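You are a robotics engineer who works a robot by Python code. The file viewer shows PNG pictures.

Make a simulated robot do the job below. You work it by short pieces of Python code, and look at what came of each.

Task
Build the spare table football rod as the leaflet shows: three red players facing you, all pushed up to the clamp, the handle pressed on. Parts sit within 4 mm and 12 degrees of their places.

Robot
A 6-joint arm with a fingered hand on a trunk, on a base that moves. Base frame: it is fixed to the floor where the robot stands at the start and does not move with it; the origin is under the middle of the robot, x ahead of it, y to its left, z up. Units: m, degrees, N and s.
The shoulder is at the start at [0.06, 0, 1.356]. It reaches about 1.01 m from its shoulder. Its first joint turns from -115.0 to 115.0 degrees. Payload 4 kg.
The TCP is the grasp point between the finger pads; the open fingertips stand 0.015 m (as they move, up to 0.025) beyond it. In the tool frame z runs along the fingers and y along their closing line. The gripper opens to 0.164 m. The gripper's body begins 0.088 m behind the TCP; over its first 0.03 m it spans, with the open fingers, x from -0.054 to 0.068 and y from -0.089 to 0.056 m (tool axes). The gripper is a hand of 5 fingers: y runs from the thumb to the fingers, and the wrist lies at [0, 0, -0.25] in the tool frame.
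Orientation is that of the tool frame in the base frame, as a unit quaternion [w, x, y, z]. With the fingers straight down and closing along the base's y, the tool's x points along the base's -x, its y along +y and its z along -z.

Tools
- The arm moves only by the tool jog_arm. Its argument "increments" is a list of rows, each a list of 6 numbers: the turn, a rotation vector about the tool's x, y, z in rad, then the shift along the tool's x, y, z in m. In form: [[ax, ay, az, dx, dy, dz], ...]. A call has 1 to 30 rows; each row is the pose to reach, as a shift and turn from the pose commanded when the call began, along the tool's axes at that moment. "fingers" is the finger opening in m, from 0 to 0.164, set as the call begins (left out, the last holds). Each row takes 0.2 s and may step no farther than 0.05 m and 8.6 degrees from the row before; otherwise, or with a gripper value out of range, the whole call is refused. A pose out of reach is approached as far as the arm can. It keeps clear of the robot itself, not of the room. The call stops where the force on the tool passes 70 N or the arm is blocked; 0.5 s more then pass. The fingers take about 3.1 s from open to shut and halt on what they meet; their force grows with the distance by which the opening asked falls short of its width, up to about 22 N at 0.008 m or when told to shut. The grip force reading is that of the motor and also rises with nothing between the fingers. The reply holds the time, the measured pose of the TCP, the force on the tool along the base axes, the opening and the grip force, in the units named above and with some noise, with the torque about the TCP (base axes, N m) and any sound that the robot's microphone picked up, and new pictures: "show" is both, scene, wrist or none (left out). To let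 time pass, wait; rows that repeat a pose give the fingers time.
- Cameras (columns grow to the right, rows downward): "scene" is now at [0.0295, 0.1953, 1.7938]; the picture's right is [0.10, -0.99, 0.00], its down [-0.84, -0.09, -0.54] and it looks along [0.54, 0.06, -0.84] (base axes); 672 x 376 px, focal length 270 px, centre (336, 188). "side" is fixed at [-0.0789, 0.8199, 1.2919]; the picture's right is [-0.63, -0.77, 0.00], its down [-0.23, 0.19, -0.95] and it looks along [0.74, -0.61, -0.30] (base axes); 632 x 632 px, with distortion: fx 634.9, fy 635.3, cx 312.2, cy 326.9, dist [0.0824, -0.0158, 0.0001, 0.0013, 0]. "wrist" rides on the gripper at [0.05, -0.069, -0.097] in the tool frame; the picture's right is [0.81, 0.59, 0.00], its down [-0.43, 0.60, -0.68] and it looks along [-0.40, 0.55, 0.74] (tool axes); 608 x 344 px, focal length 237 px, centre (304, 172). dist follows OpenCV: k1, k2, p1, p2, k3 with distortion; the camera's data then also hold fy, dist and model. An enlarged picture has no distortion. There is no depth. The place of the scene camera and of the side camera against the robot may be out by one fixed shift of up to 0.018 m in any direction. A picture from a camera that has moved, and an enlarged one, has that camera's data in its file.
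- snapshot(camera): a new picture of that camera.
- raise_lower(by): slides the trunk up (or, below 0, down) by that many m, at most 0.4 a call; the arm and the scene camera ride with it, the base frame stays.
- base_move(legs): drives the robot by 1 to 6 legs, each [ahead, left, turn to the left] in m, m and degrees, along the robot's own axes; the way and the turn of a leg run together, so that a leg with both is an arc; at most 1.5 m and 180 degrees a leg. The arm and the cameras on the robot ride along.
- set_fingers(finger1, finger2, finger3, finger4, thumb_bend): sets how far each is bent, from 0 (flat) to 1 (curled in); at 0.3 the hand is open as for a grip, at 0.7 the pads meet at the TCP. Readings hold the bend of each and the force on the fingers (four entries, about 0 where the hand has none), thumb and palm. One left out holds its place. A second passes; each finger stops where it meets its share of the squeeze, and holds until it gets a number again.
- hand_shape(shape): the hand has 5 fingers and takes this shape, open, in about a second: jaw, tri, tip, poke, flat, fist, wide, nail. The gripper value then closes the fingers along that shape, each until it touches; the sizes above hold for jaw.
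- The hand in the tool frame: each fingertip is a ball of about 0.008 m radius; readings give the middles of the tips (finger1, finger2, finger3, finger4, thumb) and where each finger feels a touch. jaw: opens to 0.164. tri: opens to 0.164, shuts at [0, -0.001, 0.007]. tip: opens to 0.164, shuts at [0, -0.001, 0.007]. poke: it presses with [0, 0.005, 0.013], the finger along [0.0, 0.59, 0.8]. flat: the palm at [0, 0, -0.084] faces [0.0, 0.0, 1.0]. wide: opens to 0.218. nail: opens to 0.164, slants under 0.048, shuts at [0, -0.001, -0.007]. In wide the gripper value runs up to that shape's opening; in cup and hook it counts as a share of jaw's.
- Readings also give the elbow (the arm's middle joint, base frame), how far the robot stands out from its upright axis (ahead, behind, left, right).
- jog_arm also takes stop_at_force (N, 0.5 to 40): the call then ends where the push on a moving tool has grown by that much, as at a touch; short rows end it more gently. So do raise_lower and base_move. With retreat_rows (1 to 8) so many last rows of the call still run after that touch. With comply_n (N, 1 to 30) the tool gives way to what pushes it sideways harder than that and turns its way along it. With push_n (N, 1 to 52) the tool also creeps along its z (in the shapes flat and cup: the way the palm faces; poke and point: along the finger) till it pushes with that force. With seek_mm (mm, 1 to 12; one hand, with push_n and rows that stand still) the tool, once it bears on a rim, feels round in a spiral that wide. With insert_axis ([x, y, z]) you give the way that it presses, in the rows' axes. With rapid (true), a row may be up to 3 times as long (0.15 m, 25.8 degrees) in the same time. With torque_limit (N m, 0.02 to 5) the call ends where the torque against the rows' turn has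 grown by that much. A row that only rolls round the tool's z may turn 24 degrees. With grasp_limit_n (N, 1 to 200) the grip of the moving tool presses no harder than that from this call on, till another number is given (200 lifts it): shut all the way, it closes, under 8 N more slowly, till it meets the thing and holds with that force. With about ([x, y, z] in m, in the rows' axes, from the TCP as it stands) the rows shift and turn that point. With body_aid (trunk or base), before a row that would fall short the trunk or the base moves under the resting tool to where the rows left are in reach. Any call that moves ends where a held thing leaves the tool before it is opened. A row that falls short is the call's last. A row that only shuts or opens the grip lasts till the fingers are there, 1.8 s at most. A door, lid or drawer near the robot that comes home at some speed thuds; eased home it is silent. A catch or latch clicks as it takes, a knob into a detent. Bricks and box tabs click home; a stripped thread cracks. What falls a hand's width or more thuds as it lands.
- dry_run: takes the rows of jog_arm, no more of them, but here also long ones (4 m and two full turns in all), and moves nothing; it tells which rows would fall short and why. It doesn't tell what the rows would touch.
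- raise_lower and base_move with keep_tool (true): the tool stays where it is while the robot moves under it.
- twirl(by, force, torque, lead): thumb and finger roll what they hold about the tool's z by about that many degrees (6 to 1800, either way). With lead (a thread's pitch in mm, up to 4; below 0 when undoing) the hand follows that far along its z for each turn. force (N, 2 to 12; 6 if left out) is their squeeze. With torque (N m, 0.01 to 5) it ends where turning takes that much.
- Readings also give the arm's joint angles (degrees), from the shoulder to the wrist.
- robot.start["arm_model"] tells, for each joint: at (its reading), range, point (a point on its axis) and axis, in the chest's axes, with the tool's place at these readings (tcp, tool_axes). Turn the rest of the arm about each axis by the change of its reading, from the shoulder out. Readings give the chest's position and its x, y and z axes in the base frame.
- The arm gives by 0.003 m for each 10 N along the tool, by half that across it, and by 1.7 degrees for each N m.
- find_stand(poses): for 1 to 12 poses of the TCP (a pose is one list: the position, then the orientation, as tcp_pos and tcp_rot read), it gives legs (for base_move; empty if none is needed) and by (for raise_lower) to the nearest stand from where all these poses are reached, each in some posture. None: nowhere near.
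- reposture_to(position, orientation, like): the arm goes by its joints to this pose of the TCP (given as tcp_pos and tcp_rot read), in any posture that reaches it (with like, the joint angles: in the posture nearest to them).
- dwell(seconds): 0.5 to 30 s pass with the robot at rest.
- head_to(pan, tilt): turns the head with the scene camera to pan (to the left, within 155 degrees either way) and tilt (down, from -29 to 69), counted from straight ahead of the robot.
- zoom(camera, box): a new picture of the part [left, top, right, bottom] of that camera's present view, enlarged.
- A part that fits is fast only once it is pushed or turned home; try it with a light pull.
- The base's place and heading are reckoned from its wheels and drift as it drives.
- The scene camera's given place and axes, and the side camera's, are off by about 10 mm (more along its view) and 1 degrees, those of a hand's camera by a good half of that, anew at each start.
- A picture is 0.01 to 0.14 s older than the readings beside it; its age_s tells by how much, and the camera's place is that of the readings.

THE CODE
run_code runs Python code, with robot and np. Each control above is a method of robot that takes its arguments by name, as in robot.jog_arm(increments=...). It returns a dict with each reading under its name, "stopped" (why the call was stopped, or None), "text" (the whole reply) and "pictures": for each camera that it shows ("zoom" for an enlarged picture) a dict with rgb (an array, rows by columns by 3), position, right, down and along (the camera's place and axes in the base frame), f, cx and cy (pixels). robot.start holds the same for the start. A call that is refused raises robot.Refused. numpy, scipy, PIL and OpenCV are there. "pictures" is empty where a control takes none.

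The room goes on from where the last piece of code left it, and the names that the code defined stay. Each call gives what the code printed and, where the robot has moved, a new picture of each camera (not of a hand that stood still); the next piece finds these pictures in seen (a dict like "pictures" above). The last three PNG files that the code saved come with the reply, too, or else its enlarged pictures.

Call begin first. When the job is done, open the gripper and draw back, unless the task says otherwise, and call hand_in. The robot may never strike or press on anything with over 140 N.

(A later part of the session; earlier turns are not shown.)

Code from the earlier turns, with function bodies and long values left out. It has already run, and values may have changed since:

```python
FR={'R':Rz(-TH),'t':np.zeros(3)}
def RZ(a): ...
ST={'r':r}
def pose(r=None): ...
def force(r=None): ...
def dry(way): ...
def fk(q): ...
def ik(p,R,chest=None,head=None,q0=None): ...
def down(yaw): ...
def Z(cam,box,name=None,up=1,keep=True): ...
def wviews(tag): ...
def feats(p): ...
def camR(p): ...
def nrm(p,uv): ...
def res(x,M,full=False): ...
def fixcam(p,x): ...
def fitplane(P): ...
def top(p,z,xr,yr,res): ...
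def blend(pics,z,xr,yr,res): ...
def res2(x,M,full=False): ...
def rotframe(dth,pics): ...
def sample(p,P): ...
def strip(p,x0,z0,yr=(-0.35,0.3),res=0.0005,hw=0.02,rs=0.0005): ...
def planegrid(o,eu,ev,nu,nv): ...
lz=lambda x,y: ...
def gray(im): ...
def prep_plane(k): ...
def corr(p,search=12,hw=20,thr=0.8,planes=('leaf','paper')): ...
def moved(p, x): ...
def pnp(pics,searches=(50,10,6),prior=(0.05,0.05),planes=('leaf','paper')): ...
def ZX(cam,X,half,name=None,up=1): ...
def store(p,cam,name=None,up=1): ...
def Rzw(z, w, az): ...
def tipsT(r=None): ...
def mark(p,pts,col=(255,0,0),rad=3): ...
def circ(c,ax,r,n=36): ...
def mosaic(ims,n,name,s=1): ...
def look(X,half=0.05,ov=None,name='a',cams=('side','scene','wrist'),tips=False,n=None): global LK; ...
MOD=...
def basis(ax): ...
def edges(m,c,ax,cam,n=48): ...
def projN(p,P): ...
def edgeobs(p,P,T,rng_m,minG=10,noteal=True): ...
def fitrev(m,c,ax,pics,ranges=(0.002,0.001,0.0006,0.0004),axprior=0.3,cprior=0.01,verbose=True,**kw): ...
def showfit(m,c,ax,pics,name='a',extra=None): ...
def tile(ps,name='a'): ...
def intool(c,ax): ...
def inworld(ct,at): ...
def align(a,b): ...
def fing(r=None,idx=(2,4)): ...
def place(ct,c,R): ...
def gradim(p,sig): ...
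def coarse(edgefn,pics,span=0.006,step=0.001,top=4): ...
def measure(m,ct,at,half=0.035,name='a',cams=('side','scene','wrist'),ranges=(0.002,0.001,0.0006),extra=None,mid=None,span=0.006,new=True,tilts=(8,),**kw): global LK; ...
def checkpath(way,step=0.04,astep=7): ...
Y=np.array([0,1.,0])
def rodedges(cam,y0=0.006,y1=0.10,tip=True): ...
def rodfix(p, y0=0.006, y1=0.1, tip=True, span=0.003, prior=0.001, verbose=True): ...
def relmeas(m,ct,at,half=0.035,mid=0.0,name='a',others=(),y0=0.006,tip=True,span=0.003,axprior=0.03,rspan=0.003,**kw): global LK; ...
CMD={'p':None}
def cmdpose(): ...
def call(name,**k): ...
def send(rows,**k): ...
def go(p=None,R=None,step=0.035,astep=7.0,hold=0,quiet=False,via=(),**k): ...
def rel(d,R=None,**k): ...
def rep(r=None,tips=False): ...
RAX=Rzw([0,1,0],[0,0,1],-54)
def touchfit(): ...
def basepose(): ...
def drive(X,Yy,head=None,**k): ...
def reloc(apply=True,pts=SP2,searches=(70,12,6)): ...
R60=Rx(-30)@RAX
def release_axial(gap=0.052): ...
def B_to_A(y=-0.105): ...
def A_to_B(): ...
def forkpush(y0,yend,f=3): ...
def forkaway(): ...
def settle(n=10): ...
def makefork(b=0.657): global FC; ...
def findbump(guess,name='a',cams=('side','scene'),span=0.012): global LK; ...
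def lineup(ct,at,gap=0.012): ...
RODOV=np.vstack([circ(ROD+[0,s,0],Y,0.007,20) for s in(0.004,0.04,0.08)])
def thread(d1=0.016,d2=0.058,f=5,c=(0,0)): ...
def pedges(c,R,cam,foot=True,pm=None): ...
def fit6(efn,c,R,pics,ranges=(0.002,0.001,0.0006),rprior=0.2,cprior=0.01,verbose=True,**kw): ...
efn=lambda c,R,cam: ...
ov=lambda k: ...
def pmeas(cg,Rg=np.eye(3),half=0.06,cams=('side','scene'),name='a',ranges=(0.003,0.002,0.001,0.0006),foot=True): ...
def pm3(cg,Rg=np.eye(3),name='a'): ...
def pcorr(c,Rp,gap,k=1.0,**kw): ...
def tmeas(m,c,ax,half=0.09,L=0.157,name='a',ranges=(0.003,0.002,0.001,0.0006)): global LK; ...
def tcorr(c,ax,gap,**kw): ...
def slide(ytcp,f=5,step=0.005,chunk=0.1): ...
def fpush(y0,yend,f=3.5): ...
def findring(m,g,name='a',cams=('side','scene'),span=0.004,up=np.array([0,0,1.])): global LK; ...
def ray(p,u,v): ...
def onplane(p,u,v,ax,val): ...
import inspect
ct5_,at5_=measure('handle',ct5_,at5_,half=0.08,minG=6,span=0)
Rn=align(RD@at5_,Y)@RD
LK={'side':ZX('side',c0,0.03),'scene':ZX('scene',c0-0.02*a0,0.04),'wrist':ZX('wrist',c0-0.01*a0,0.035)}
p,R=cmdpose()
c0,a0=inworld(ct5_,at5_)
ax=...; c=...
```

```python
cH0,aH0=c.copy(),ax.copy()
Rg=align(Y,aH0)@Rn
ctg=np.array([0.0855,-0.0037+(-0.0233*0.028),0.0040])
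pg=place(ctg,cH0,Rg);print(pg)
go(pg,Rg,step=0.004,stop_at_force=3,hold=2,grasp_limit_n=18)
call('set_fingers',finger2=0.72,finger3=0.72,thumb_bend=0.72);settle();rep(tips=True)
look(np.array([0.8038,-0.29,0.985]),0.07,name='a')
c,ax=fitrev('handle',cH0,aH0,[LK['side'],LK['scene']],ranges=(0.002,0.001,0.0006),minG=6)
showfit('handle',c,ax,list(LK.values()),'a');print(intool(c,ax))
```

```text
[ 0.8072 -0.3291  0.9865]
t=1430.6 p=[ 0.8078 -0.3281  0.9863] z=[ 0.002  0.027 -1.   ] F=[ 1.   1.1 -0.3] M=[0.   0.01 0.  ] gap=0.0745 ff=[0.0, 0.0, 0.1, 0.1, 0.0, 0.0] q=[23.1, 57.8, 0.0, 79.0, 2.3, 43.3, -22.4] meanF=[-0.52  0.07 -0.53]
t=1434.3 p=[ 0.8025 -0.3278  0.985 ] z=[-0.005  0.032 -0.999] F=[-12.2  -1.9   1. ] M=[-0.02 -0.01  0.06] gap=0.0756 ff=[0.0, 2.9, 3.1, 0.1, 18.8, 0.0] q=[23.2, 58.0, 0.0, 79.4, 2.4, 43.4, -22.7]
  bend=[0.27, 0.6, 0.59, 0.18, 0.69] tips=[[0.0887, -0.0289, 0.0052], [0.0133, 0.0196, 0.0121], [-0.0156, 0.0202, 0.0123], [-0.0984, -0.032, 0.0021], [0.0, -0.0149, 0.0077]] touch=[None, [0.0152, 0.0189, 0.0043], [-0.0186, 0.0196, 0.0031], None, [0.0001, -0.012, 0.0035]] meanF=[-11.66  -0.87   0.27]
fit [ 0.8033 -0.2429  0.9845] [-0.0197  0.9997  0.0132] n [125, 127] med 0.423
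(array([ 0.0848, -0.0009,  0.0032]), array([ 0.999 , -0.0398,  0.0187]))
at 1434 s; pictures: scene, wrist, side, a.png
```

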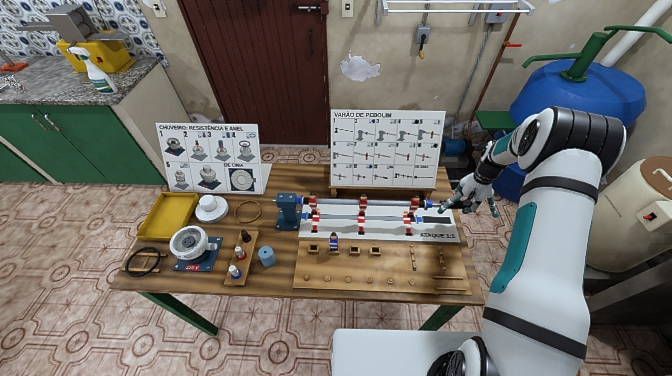

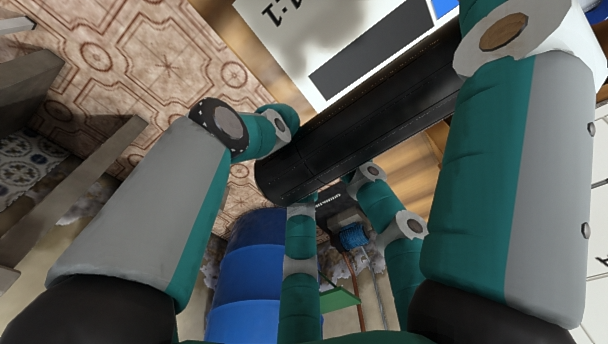

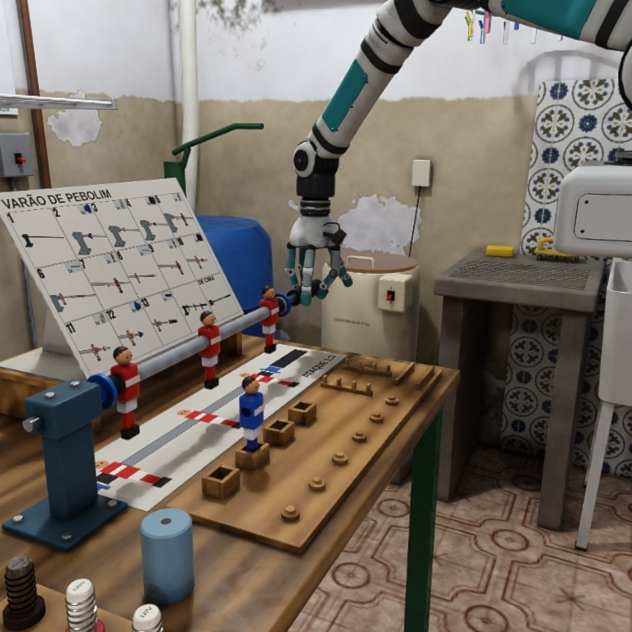

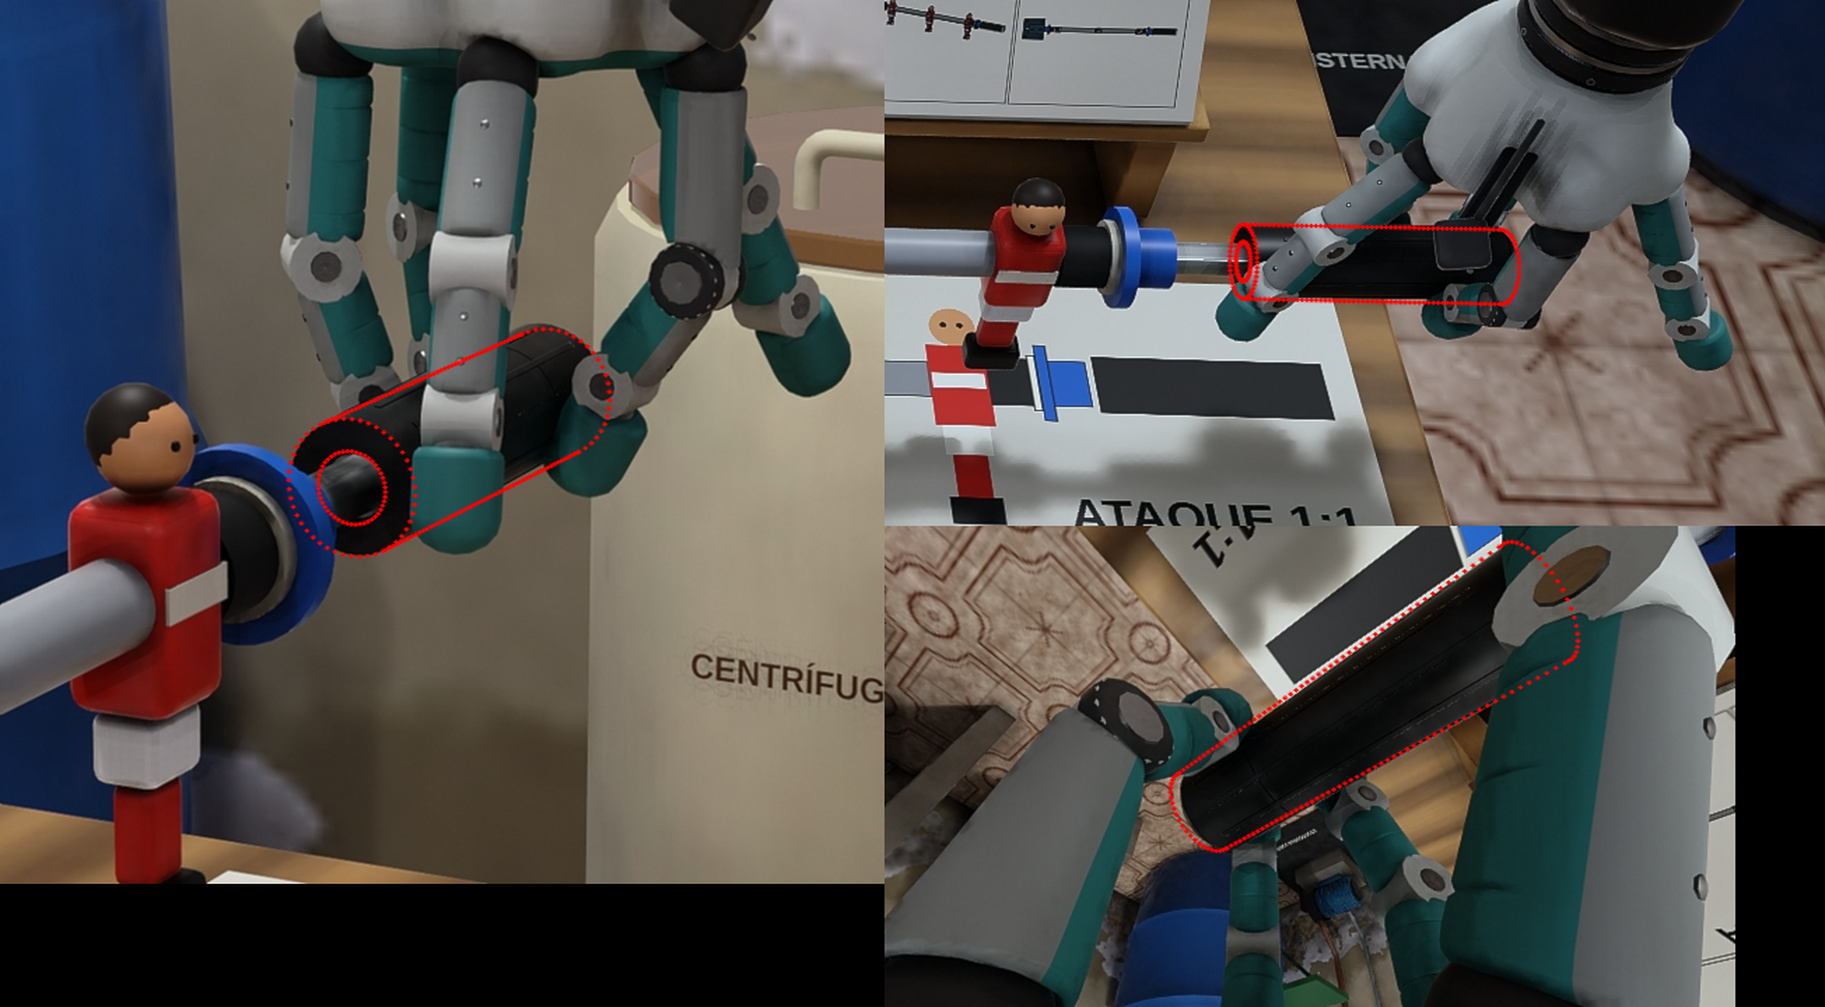

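```python
call('set_fingers',finger2=0.56,finger3=0.56,thumb_bend=0.56);settle();rep(tips=True)
CMD['p']=None
look(np.array([0.8038,-0.26,0.985]),0.07,name='a')
c,ax=fitrev('handle',cH0,aH0,[LK['side'],LK['scene']],ranges=(0.002,0.001,0.0006),minG=6)
cb,ab=fitrev('bear2',np.array([0.8038,-0.1871,0.9849]),Y.copy(),[LK['side'],LK['scene']],ranges=(0.002,0.001,0.0006))
showfit('handle',c,ax,list(LK.values()),'a',RODOV)
```

```text
t=1437.3 p=[ 0.8075 -0.3285  0.9877] z=[ 0.     0.031 -1.   ] F=[-0.4  0.6  0. ] M=[-0.    0.02 -0.02] gap=0.0748 ff=[0.0, 0.0, 0.0, 0.1, 0.0, 0.0] q=[23.1, 57.9, 0.0, 78.9, 2.5, 43.5, -22.6]
  bend=[0.27, 0.56, 0.56, 0.18, 0.56] tips=[[0.0887, -0.0289, 0.0052], [0.022, 0.03, 0.0067], [-0.0215, 0.0297, 0.0069], [-0.0984, -0.032, 0.0021], [0.001, -0.0371, 0.0076]] touch=None meanF=[-0.36 -0.08 -0.26]
fit [ 0.8033 -0.2434  0.985 ] [-0.0266  0.9989  0.039 ] n [141, 136] med 0.266
fit [ 0.8041 -0.1872  0.9839] [-0.006   0.9999 -0.0122] n [69, 140] med 0.166
at 1437 s; pictures: scene, wrist, side, a.png
```

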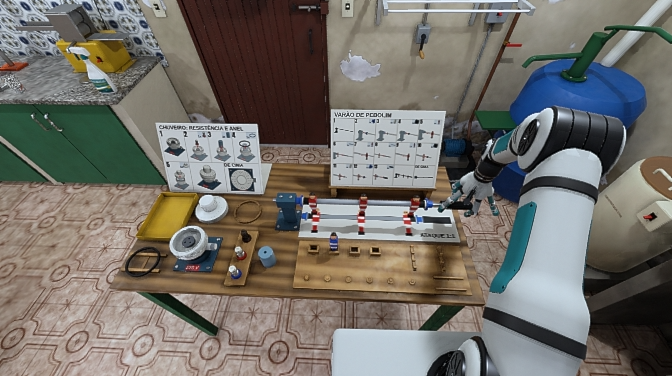

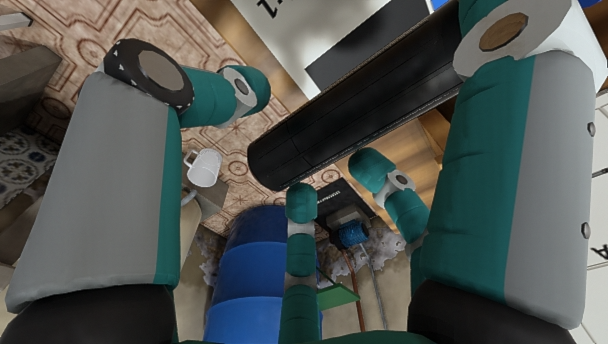

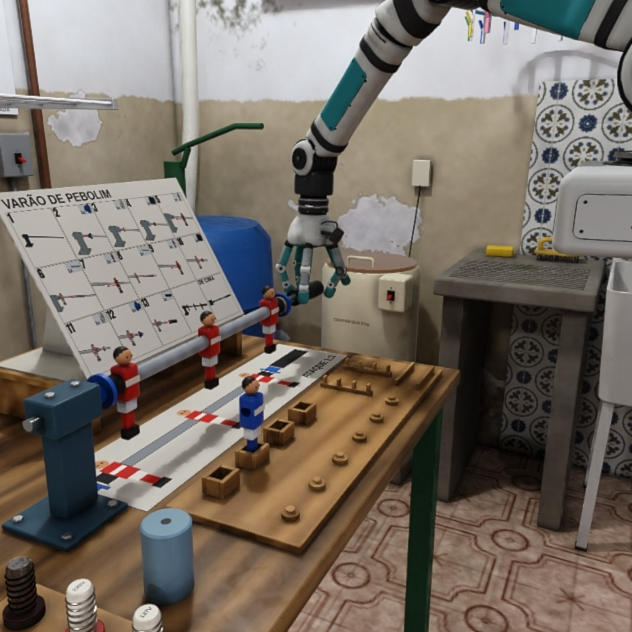

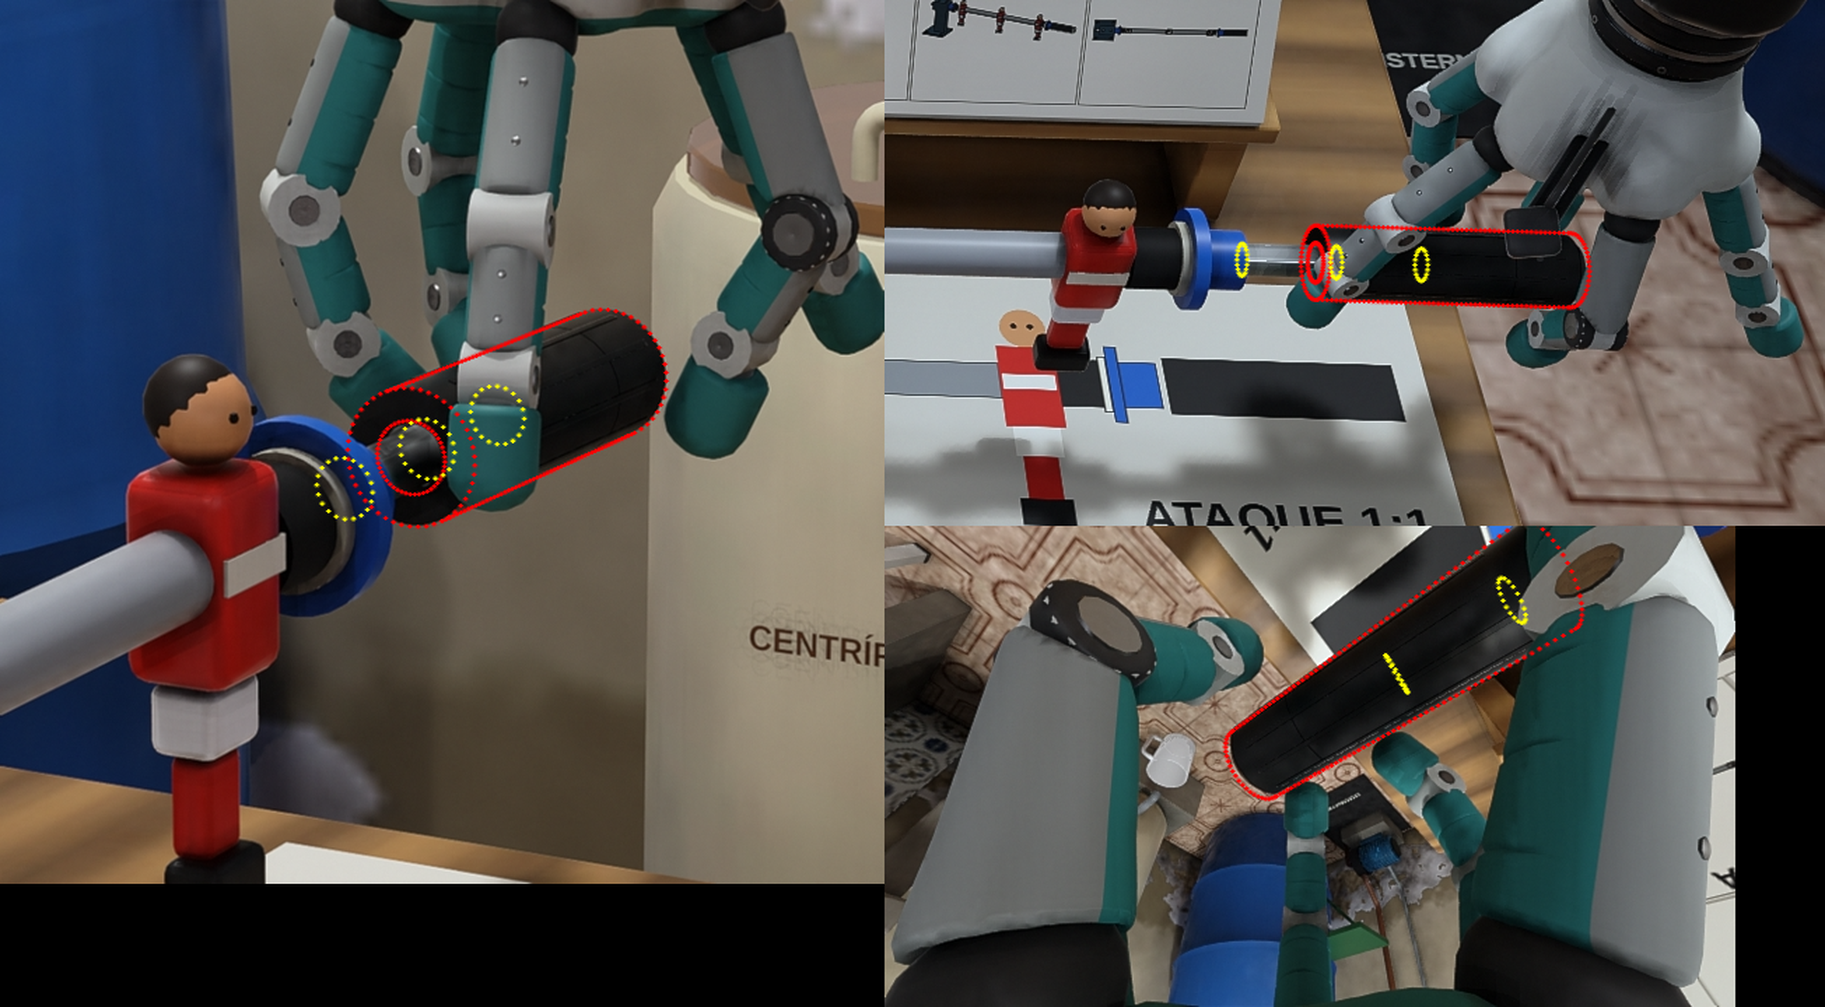

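```python
go(hold=8,fingers=0.0,grasp_limit_n=10);settle();rep(tips=True)
F=force()
if np.linalg.norm(ST['r']['mean force'])<4:
    pL=place(ctg,np.array([0.8036,-0.2434,0.9847]),Rn);print(pL)
    go(pL,Rn,step=0.001,astep=0.7,stop_at_force=4,hold=2);call('dwell',seconds=0.8);rep(tips=True)
look(np.array([0.8038,-0.26,0.985]),0.07,name='a')
c,ax=fitrev('handle',cH0,Y.copy(),[LK['side'],LK['scene']],ranges=(0.002,0.001,0.0006),minG=6)
showfit('handle',c,ax,list(LK.values()),'a',RODOV);print(intool(c,ax))
```

```text
t=1439.5 p=[ 0.8075 -0.3286  0.9875] z=[ 0.     0.031 -1.   ] F=[-0.6  0.2 -0.3] M=[-0.04 -0.01  0.  ] gap=0.0296 ff=[0.0, 4.4, 5.1, 0.1, 9.5, 0.0] q=[23.1, 57.9, 0.0, 78.9, 2.5, 43.5, -22.6] meanF=[-0.2   0.12 -0.02]
t=1441.9 p=[ 0.8075 -0.3285  0.9875] z=[ 0.     0.031 -1.   ] F=[-0.3  0.3  0.2] M=[-0.03 -0.01 -0.02] gap=0.029 ff=[0.0, 5.2, 5.5, 0.0, 10.4, 0.1] q=[23.1, 57.9, 0.0, 78.9, 2.5, 43.5, -22.5]
  bend=[0.27, 0.64, 0.64, 0.18, 0.62] tips=[[0.0896, -0.028, 0.004], [0.0128, 0.0163, 0.0058], [-0.0117, 0.0169, 0.0072], [-0.0982, -0.0323, 0.001], [-0.0002, -0.0246, 0.0064]] touch=[None, [0.0122, 0.0113, 0.0044], [-0.0119, 0.0107, 0.0056], None, [-0.0003, -0.0188, 0.0055]] meanF=[ 0.16 -0.11  0.  ]
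[ 0.806  -0.3289  0.9895]
t=1443.2 p=[ 0.8071 -0.3289  0.9879] z=[ 0.001 -0.006 -1.   ] F=[ 2.2  0.  -1.8] M=[ 0.    0.01 -0.06] gap=0.0292 ff=[0.1, 6.2, 6.5, 0.0, 10.1, 0.1] q=[22.4, 57.1, 0.0, 80.1, -0.3, 42.3, -19.7] meanF=[ 2.11  0.56 -1.66]
t=1444.0 p=[ 0.8071 -0.3289  0.9879] z=[ 0.001 -0.006 -1.   ] F=[ 2.9  0.4 -1.5] M=[ 0.02  0.01 -0.08] gap=0.0292 ff=[0.0, 6.4, 6.6, 0.0, 9.9, 0.1] q=[22.4, 57.1, 0.0, 80.1, -0.3, 42.3, -19.7]
  bend=[0.27, 0.64, 0.64, 0.18, 0.62] tips=[[0.0896, -0.028, 0.004], [0.0128, 0.0163, 0.0058], [-0.0123, 0.0175, 0.0057], [-0.0982, -0.0323, 0.001], [-0.0002, -0.0246, 0.0064]] touch=[None, [0.0128, 0.011, 0.0052], [-0.0121, 0.0102, 0.005], None, [0.0002, -0.019, 0.0055]] meanF=[ 2.85  0.56 -1.96]
fit [ 0.8037 -0.2434  0.9837] [ 0.0105  0.9993 -0.037 ] n [113, 106] med 0.211
(array([ 0.0854, -0.0052,  0.0036]), array([ 0.9995, -0.0114,  0.0309]))
at 1444 s; pictures: scene, wrist, side, a.png
```

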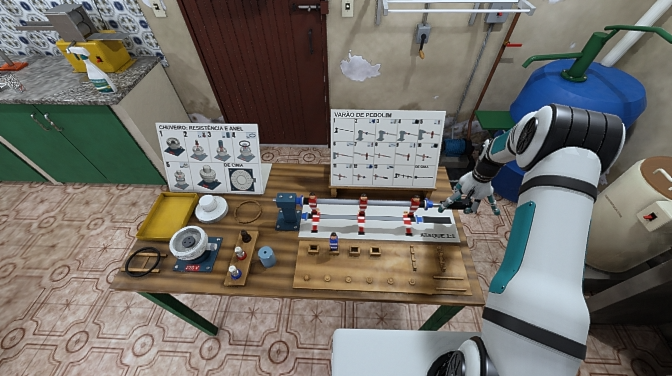

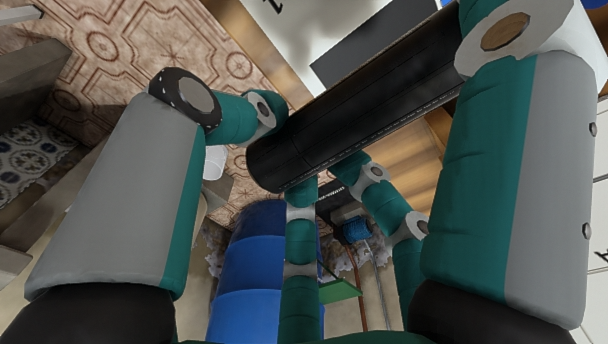

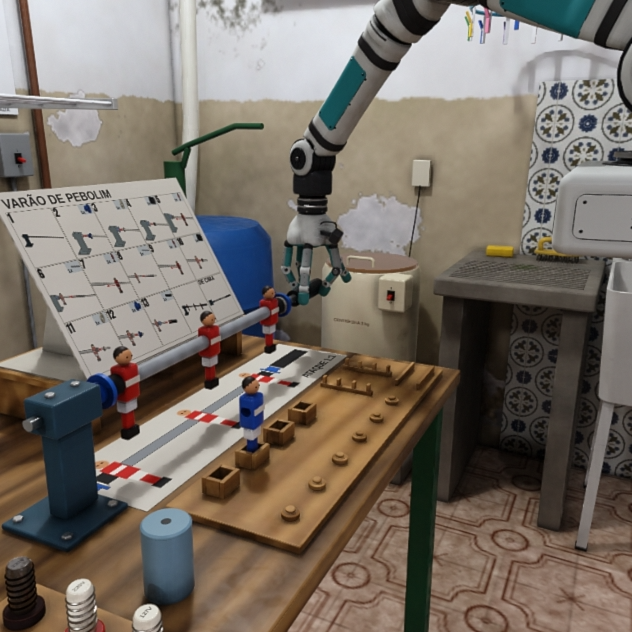

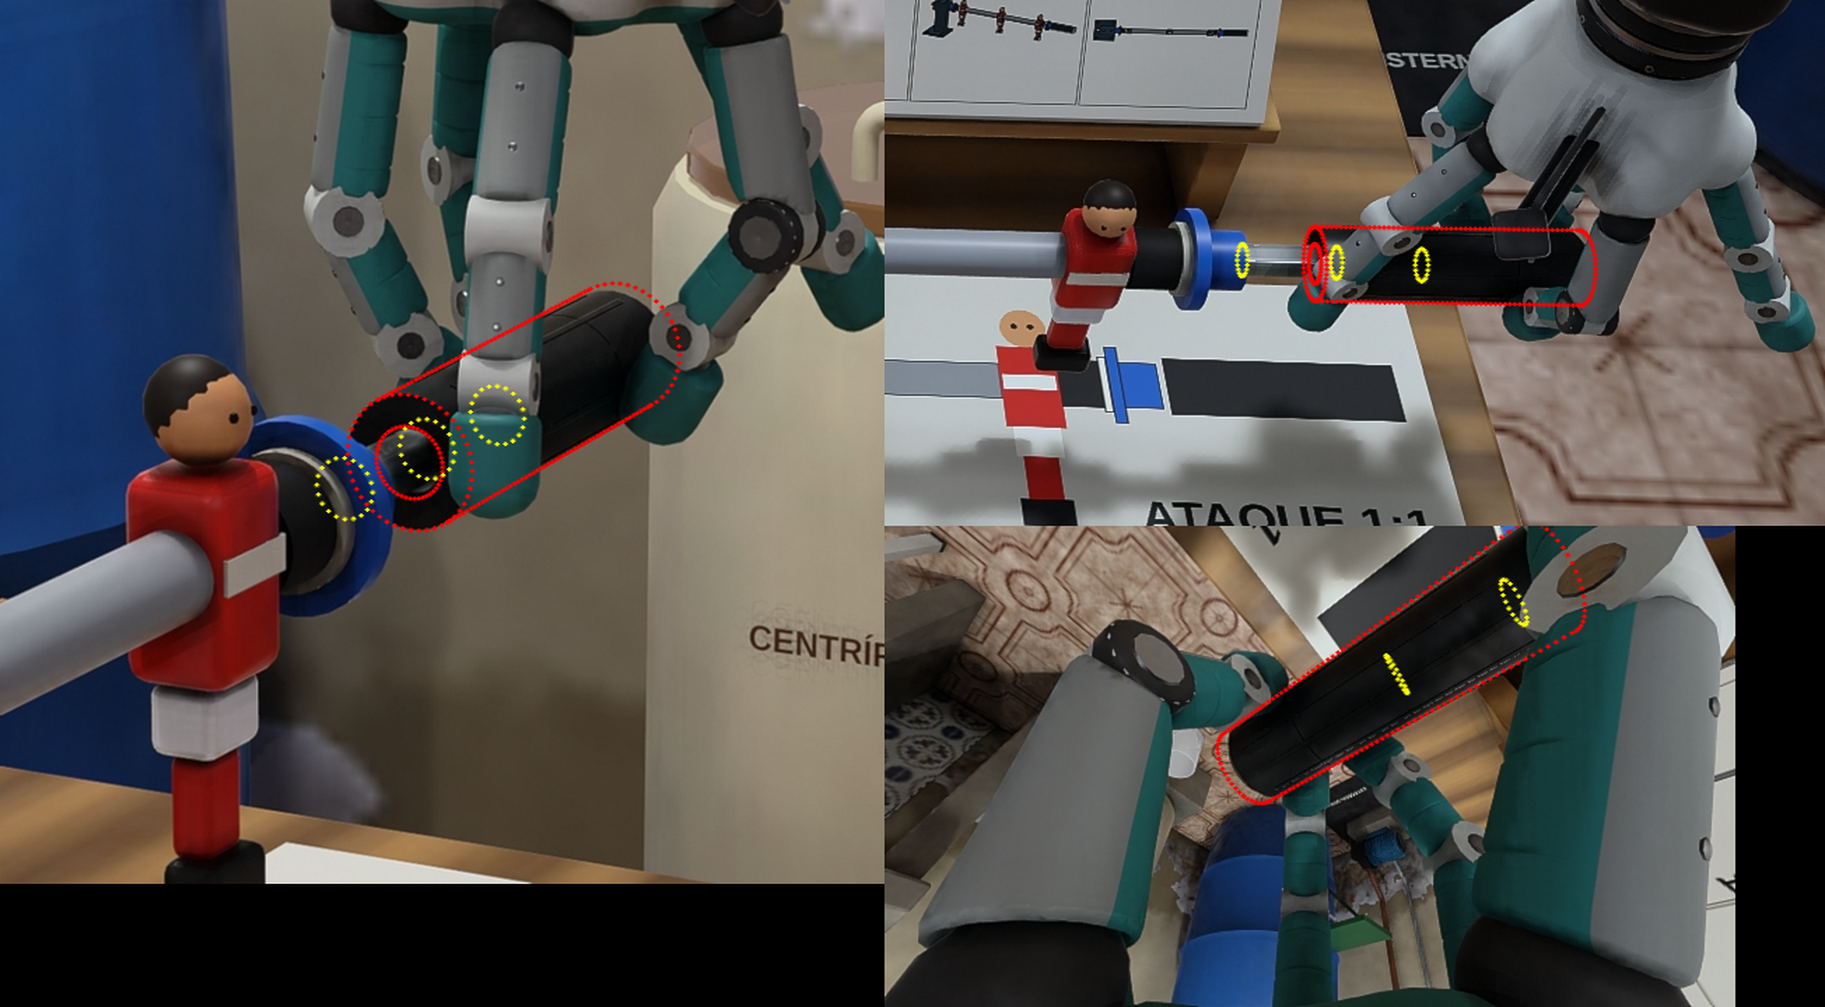

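```python
p,R=cmdpose()
go([0.8082,p[1],0.9868],R,step=0.001,hold=3);call('dwell',seconds=0.8);rep()
p,R=cmdpose()
r=go([p[0],-0.3015,p[2]],R,step=0.001,stop_at_force=5,hold=2);call('dwell',seconds=0.8);rep(tips=True)
look(np.array([0.8038,-0.25,0.985]),0.07,name='a')
c,ax=fitrev('handle',np.array([0.8038,pose()[0][1]+0.0854,0.9845]),Y.copy(),[LK['side'],LK['scene']],ranges=(0.002,0.001,0.0006),minG=6)
showfit('handle',c,ax,list(LK.values()),'a');print(intool(c,ax))
```

```text
t=1445.8 p=[ 0.8085 -0.329   0.9871] z=[-0.002 -0.004 -1.   ] F=[-0.4  0.4  0.3] M=[ 0.04  0.04 -0.01] gap=0.0292 ff=[0.6, 5.3, 5.8, 0.1, 10.7, 0.1] q=[22.4, 57.6, 0.0, 79.4, -0.2, 42.5, -19.9] meanF=[-0.01  0.17  0.01]
t=1446.6 p=[ 0.8085 -0.329   0.9871] z=[-0.002 -0.004 -1.   ] F=[ 0.8  1.4 -0.6] M=[ 0.05 -0.02  0.02] gap=0.0292 ff=[0.4, 5.3, 5.8, 0.1, 10.7, 0.0] q=[22.4, 57.6, 0.0, 79.4, -0.3, 42.5, -19.9] meanF=[-0.17 -0.15 -0.17]
t=1452.7 p=[ 0.808  -0.3012  0.9869] z=[-0.    -0.007 -1.   ] F=[-0.3  0.3 -0.7] M=[ 0.03 -0.    0.02] gap=0.0284 ff=[0.1, 4.5, 5.7, 0.1, 10.5, 0.0] q=[20.0, 56.4, 0.0, 82.0, -0.3, 41.1, -17.5] meanF=[-0.21 -0.61 -0.07]
t=1453.5 p=[ 0.8081 -0.3012  0.9869] z=[-0.    -0.007 -1.   ] F=[ 0.  -0.4 -0.4] M=[0.04 0.03 0.02] gap=0.0284 ff=[0.1, 4.3, 5.7, 0.0, 10.5, 0.1] q=[20.0, 56.4, 0.0, 82.0, -0.3, 41.1, -17.5]
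  bend=[0.27, 0.64, 0.64, 0.18, 0.62] tips=[[0.0896, -0.028, 0.004], [0.0134, 0.0164, 0.0067], [-0.0137, 0.016, 0.0067], [-0.0982, -0.0323, 0.001], [-0.0009, -0.0233, 0.0072]] touch=[None, [0.0136, 0.0104, 0.0041], [-0.013, 0.0107, 0.0051], None, [-0.0004, -0.019, 0.0047]] meanF=[-0.3   0.19  0.04]
fit [ 0.8037 -0.2164  0.9838] [-0.0165  0.9999 -0.0009] n [104, 116] med 0.186
(array([ 0.0847, -0.0063,  0.0025]), array([ 0.9992, -0.0383, -0.0063]))
at 1454 s; pictures: scene, wrist, side, a.png
```

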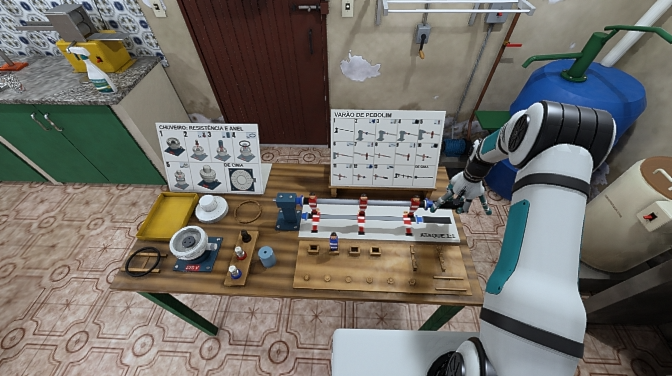

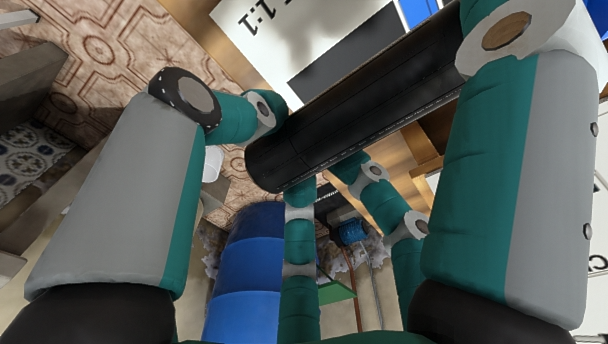

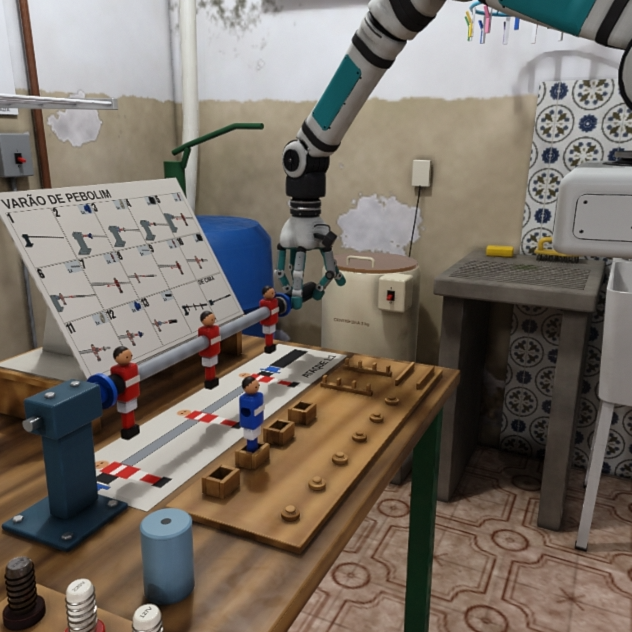

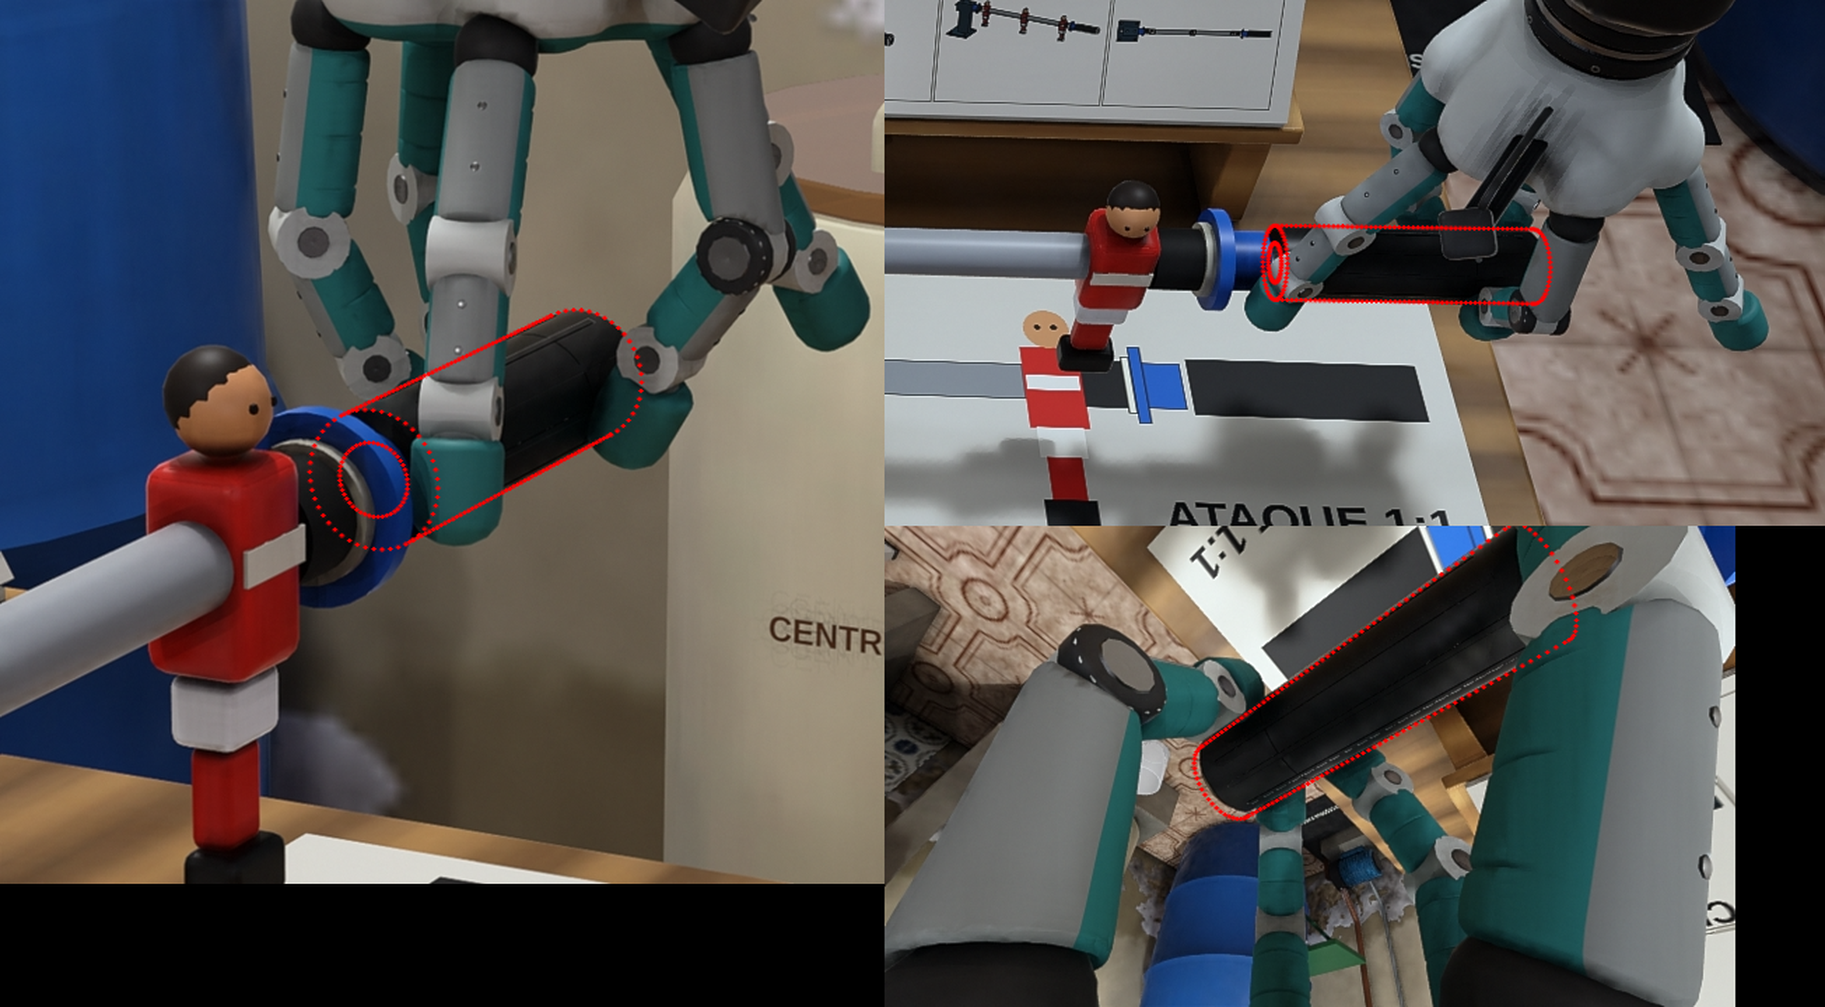

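```python
p,R=cmdpose()
r=go([p[0],-0.2945,p[2]],R,step=0.0005,stop_at_force=6,hold=2);print(r['text'][-300:]);call('dwell',seconds=0.8);rep(tips=True)
look(np.array([0.8038,-0.25,0.985]),0.07,name='a')
c,ax=fitrev('handle',np.array([0.8038,pose()[0][1]+0.085,0.9845]),Y.copy(),[LK['side'],LK['scene']],ranges=(0.002,0.001,0.0006),minG=6)
showfit('handle',c,ax,list(LK.values()),'a');print(intool(c,ax))
```

```text
t=1456.8 p=[ 0.8075 -0.2986  0.9859] z=[ 0.001 -0.006 -1.   ] F=[-0.5 -4.1 -0.6] M=[-0.    0.01  0.07] gap=0.0295 ff=[0.1, 4.7, 5.2, 0.0, 10.7, 0.0] q=[19.7, 56.3, 0.0, 82.2, -0.5, 41.0, -17.1]
  STOPPED: stopped in row 14: the force on the tool changed by as much as was asked; the commanded pose now lies on the row's line, as far along as the tool got
  heard: snap / stopped in row 14: the force on the tool changed by as much as was asked; the commanded pose now lies on the row's line, as far along as the tool got
887, -0.0366, 1.3529]
chest axes: [[0.8914, 0.4532, -0.006], [-0.4532, 0.8914, 0.0006], [0.0056, 0.0022, 1.0]]
head pan, tilt: [2.0, 49.9]
heard: snap
stopped in row 14: the force on the tool changed by as much as was asked; the commanded pose now lies on the row's line, as far along as the tool got
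t=1457.6 p=[ 0.8075 -0.2987  0.986 ] z=[ 0.    -0.004 -1.   ] F=[-1.8 -4.6 -0.1] M=[-0.01 -0.04  0.11] gap=0.029 ff=[0.1, 4.3, 5.5, 0.0, 10.9, 0.0] q=[19.7, 56.3, 0.0, 82.2, -0.5, 41.0, -17.1]
  bend=[0.27, 0.64, 0.64, 0.18, 0.62] tips=[[0.0896, -0.028, 0.004], [0.0122, 0.0156, 0.0053], [-0.0125, 0.0163, 0.0061], [-0.0982, -0.0323, 0.001], [-0.0009, -0.0233, 0.0072]] touch=[None, [0.0121, 0.0092, 0.0057], [-0.0127, 0.011, 0.0052], None, [0.0007, -0.0194, 0.0054]] meanF=[-1.19 -4.41  0.03]
fit [ 0.8033 -0.214   0.9849] [-0.0223  0.9997  0.0105] n [100, 117] med 0.178
(array([ 0.0846, -0.0056,  0.0007]), array([ 0.9991, -0.0397, -0.015 ]))
at 1458 s; pictures: scene, wrist, side, a.png
```

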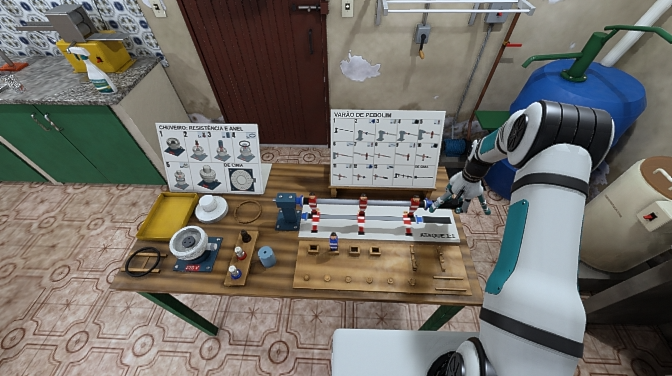

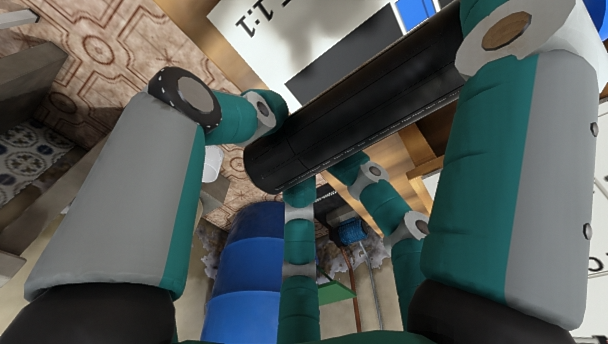

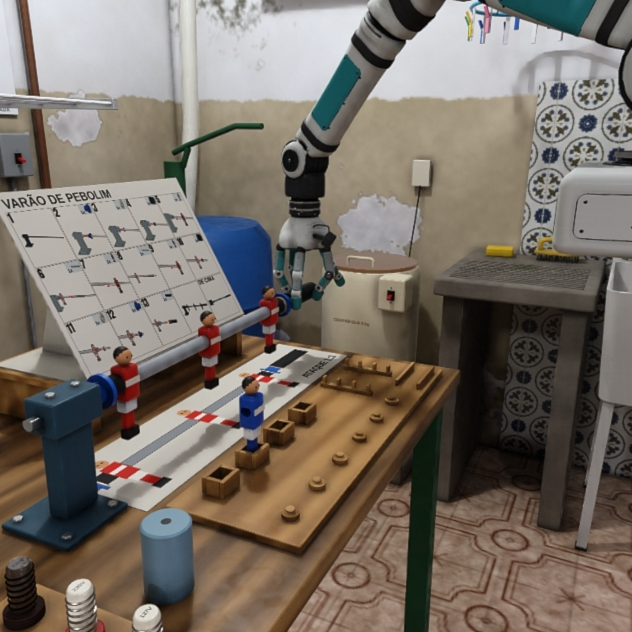

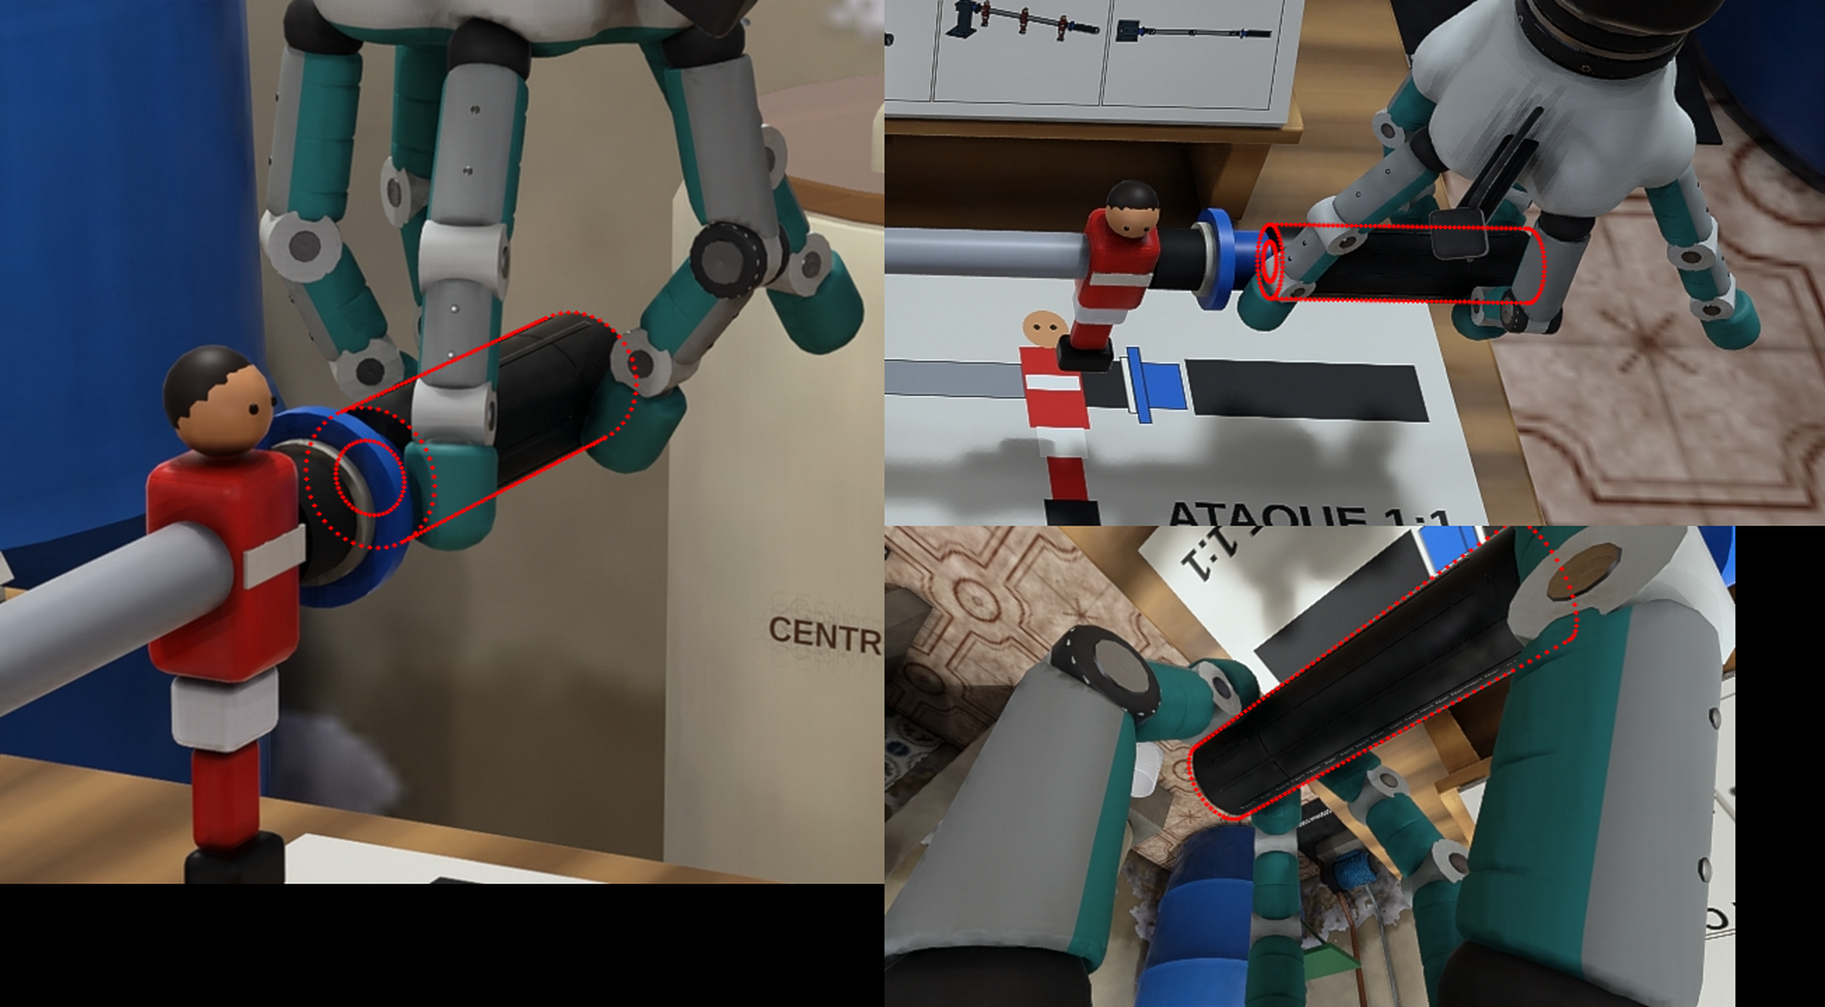

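```python
p,R=cmdpose()
def stepY(y):
    r=go([p[0],y,p[2]],R,step=0.0005,hold=3,quiet=True);h=[l for l in r['text'].split('\n') if 'heard' in l]
    r=call('dwell',seconds=0.6);F=FR['R']@np.array(r['mean force']);print(round(y,4),pose()[0],F.round(1),r['finger forces'],h);return F
y=p[1]
for i in range(6):
    y+=0.0006;F=stepY(y)
    if F[1]<-7.5: break
for i in range(14):
    y-=0.0008;F=stepY(y)
    if F[1]>3.0: break
look(np.array([0.8038,-0.25,0.985]),0.07,name='a')
c,ax=fitrev('handle',np.array([0.8038,-0.2145,0.9845]),Y.copy(),[LK['side'],LK['scene']],ranges=(0.002,0.001,0.0006),minG=6)
showfit('handle',c,ax,list(LK.values()),'a');print(intool(c,ax))
```

```text
-0.2981 [ 0.8075 -0.2986  0.9858] [-1.7 -4.9  0.9] [0.0, 4.3, 5.1, 0.0, 10.9, 0.0] []
-0.2975 [ 0.8075 -0.2983  0.9858] [-1.4 -7.3  0.5] [0.0, 4.3, 4.6, 0.0, 10.6, 0.0] []
-0.2969 [ 0.8075 -0.2983  0.9858] [-1.3 -7.2  0.8] [0.0, 4.4, 4.7, 0.0, 10.6, 0.0] []
-0.2963 [ 0.8076 -0.2981  0.9859] [-1.  -9.1  0.1] [0.0, 5.0, 5.1, 0.0, 10.7, 0.1] []
-0.2971 [ 0.8078 -0.2983  0.9856] [-1.1 -7.3  0.3] [0.1, 5.1, 5.0, 0.1, 10.8, 0.1] []
-0.2979 [ 0.8078 -0.2983  0.9858] [-1.1 -7.8  0.2] [0.1, 5.1, 5.1, 0.0, 10.8, 0.0] []
-0.2987 [ 0.8077 -0.2986  0.9858] [-1.1 -4.7 -0.3] [0.3, 5.0, 4.9, 0.0, 10.6, 0.0] []
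-0.2995 [ 0.8077 -0.2989  0.9858] [-1.  -3.3 -0.4] [0.5, 4.9, 4.9, 0.1, 10.5, 0.0] []
-0.3003 [ 0.8076 -0.299   0.9857] [-1.2 -2.5 -0.2] [0.4, 4.6, 5.6, 0.1, 10.6, 0.0] []
-0.3011 [ 0.8076 -0.2992  0.9857] [-1.3 -0.7 -0.1] [0.6, 4.6, 5.6, 0.0, 10.6, 0.1] []
-0.3019 [ 0.8082 -0.2994  0.9863] [-1.6  1.7 -0.1] [0.6, 4.3, 5.7, 0.1, 10.7, 0.1] []
-0.3027 [ 0.8082 -0.2997  0.9864] [-1.8  3.7 -0.3] [0.6, 3.8, 5.6, 0.0, 10.4, 0.1] []
fit [ 0.8035 -0.2142  0.9848] [-0.0209  0.9997  0.0102] n [102, 110] med 0.168
(array([ 0.0854, -0.0065,  0.0012]), array([ 0.999 , -0.0428, -0.0147]))
at 1478 s; pictures: scene, wrist, side, a.png
```

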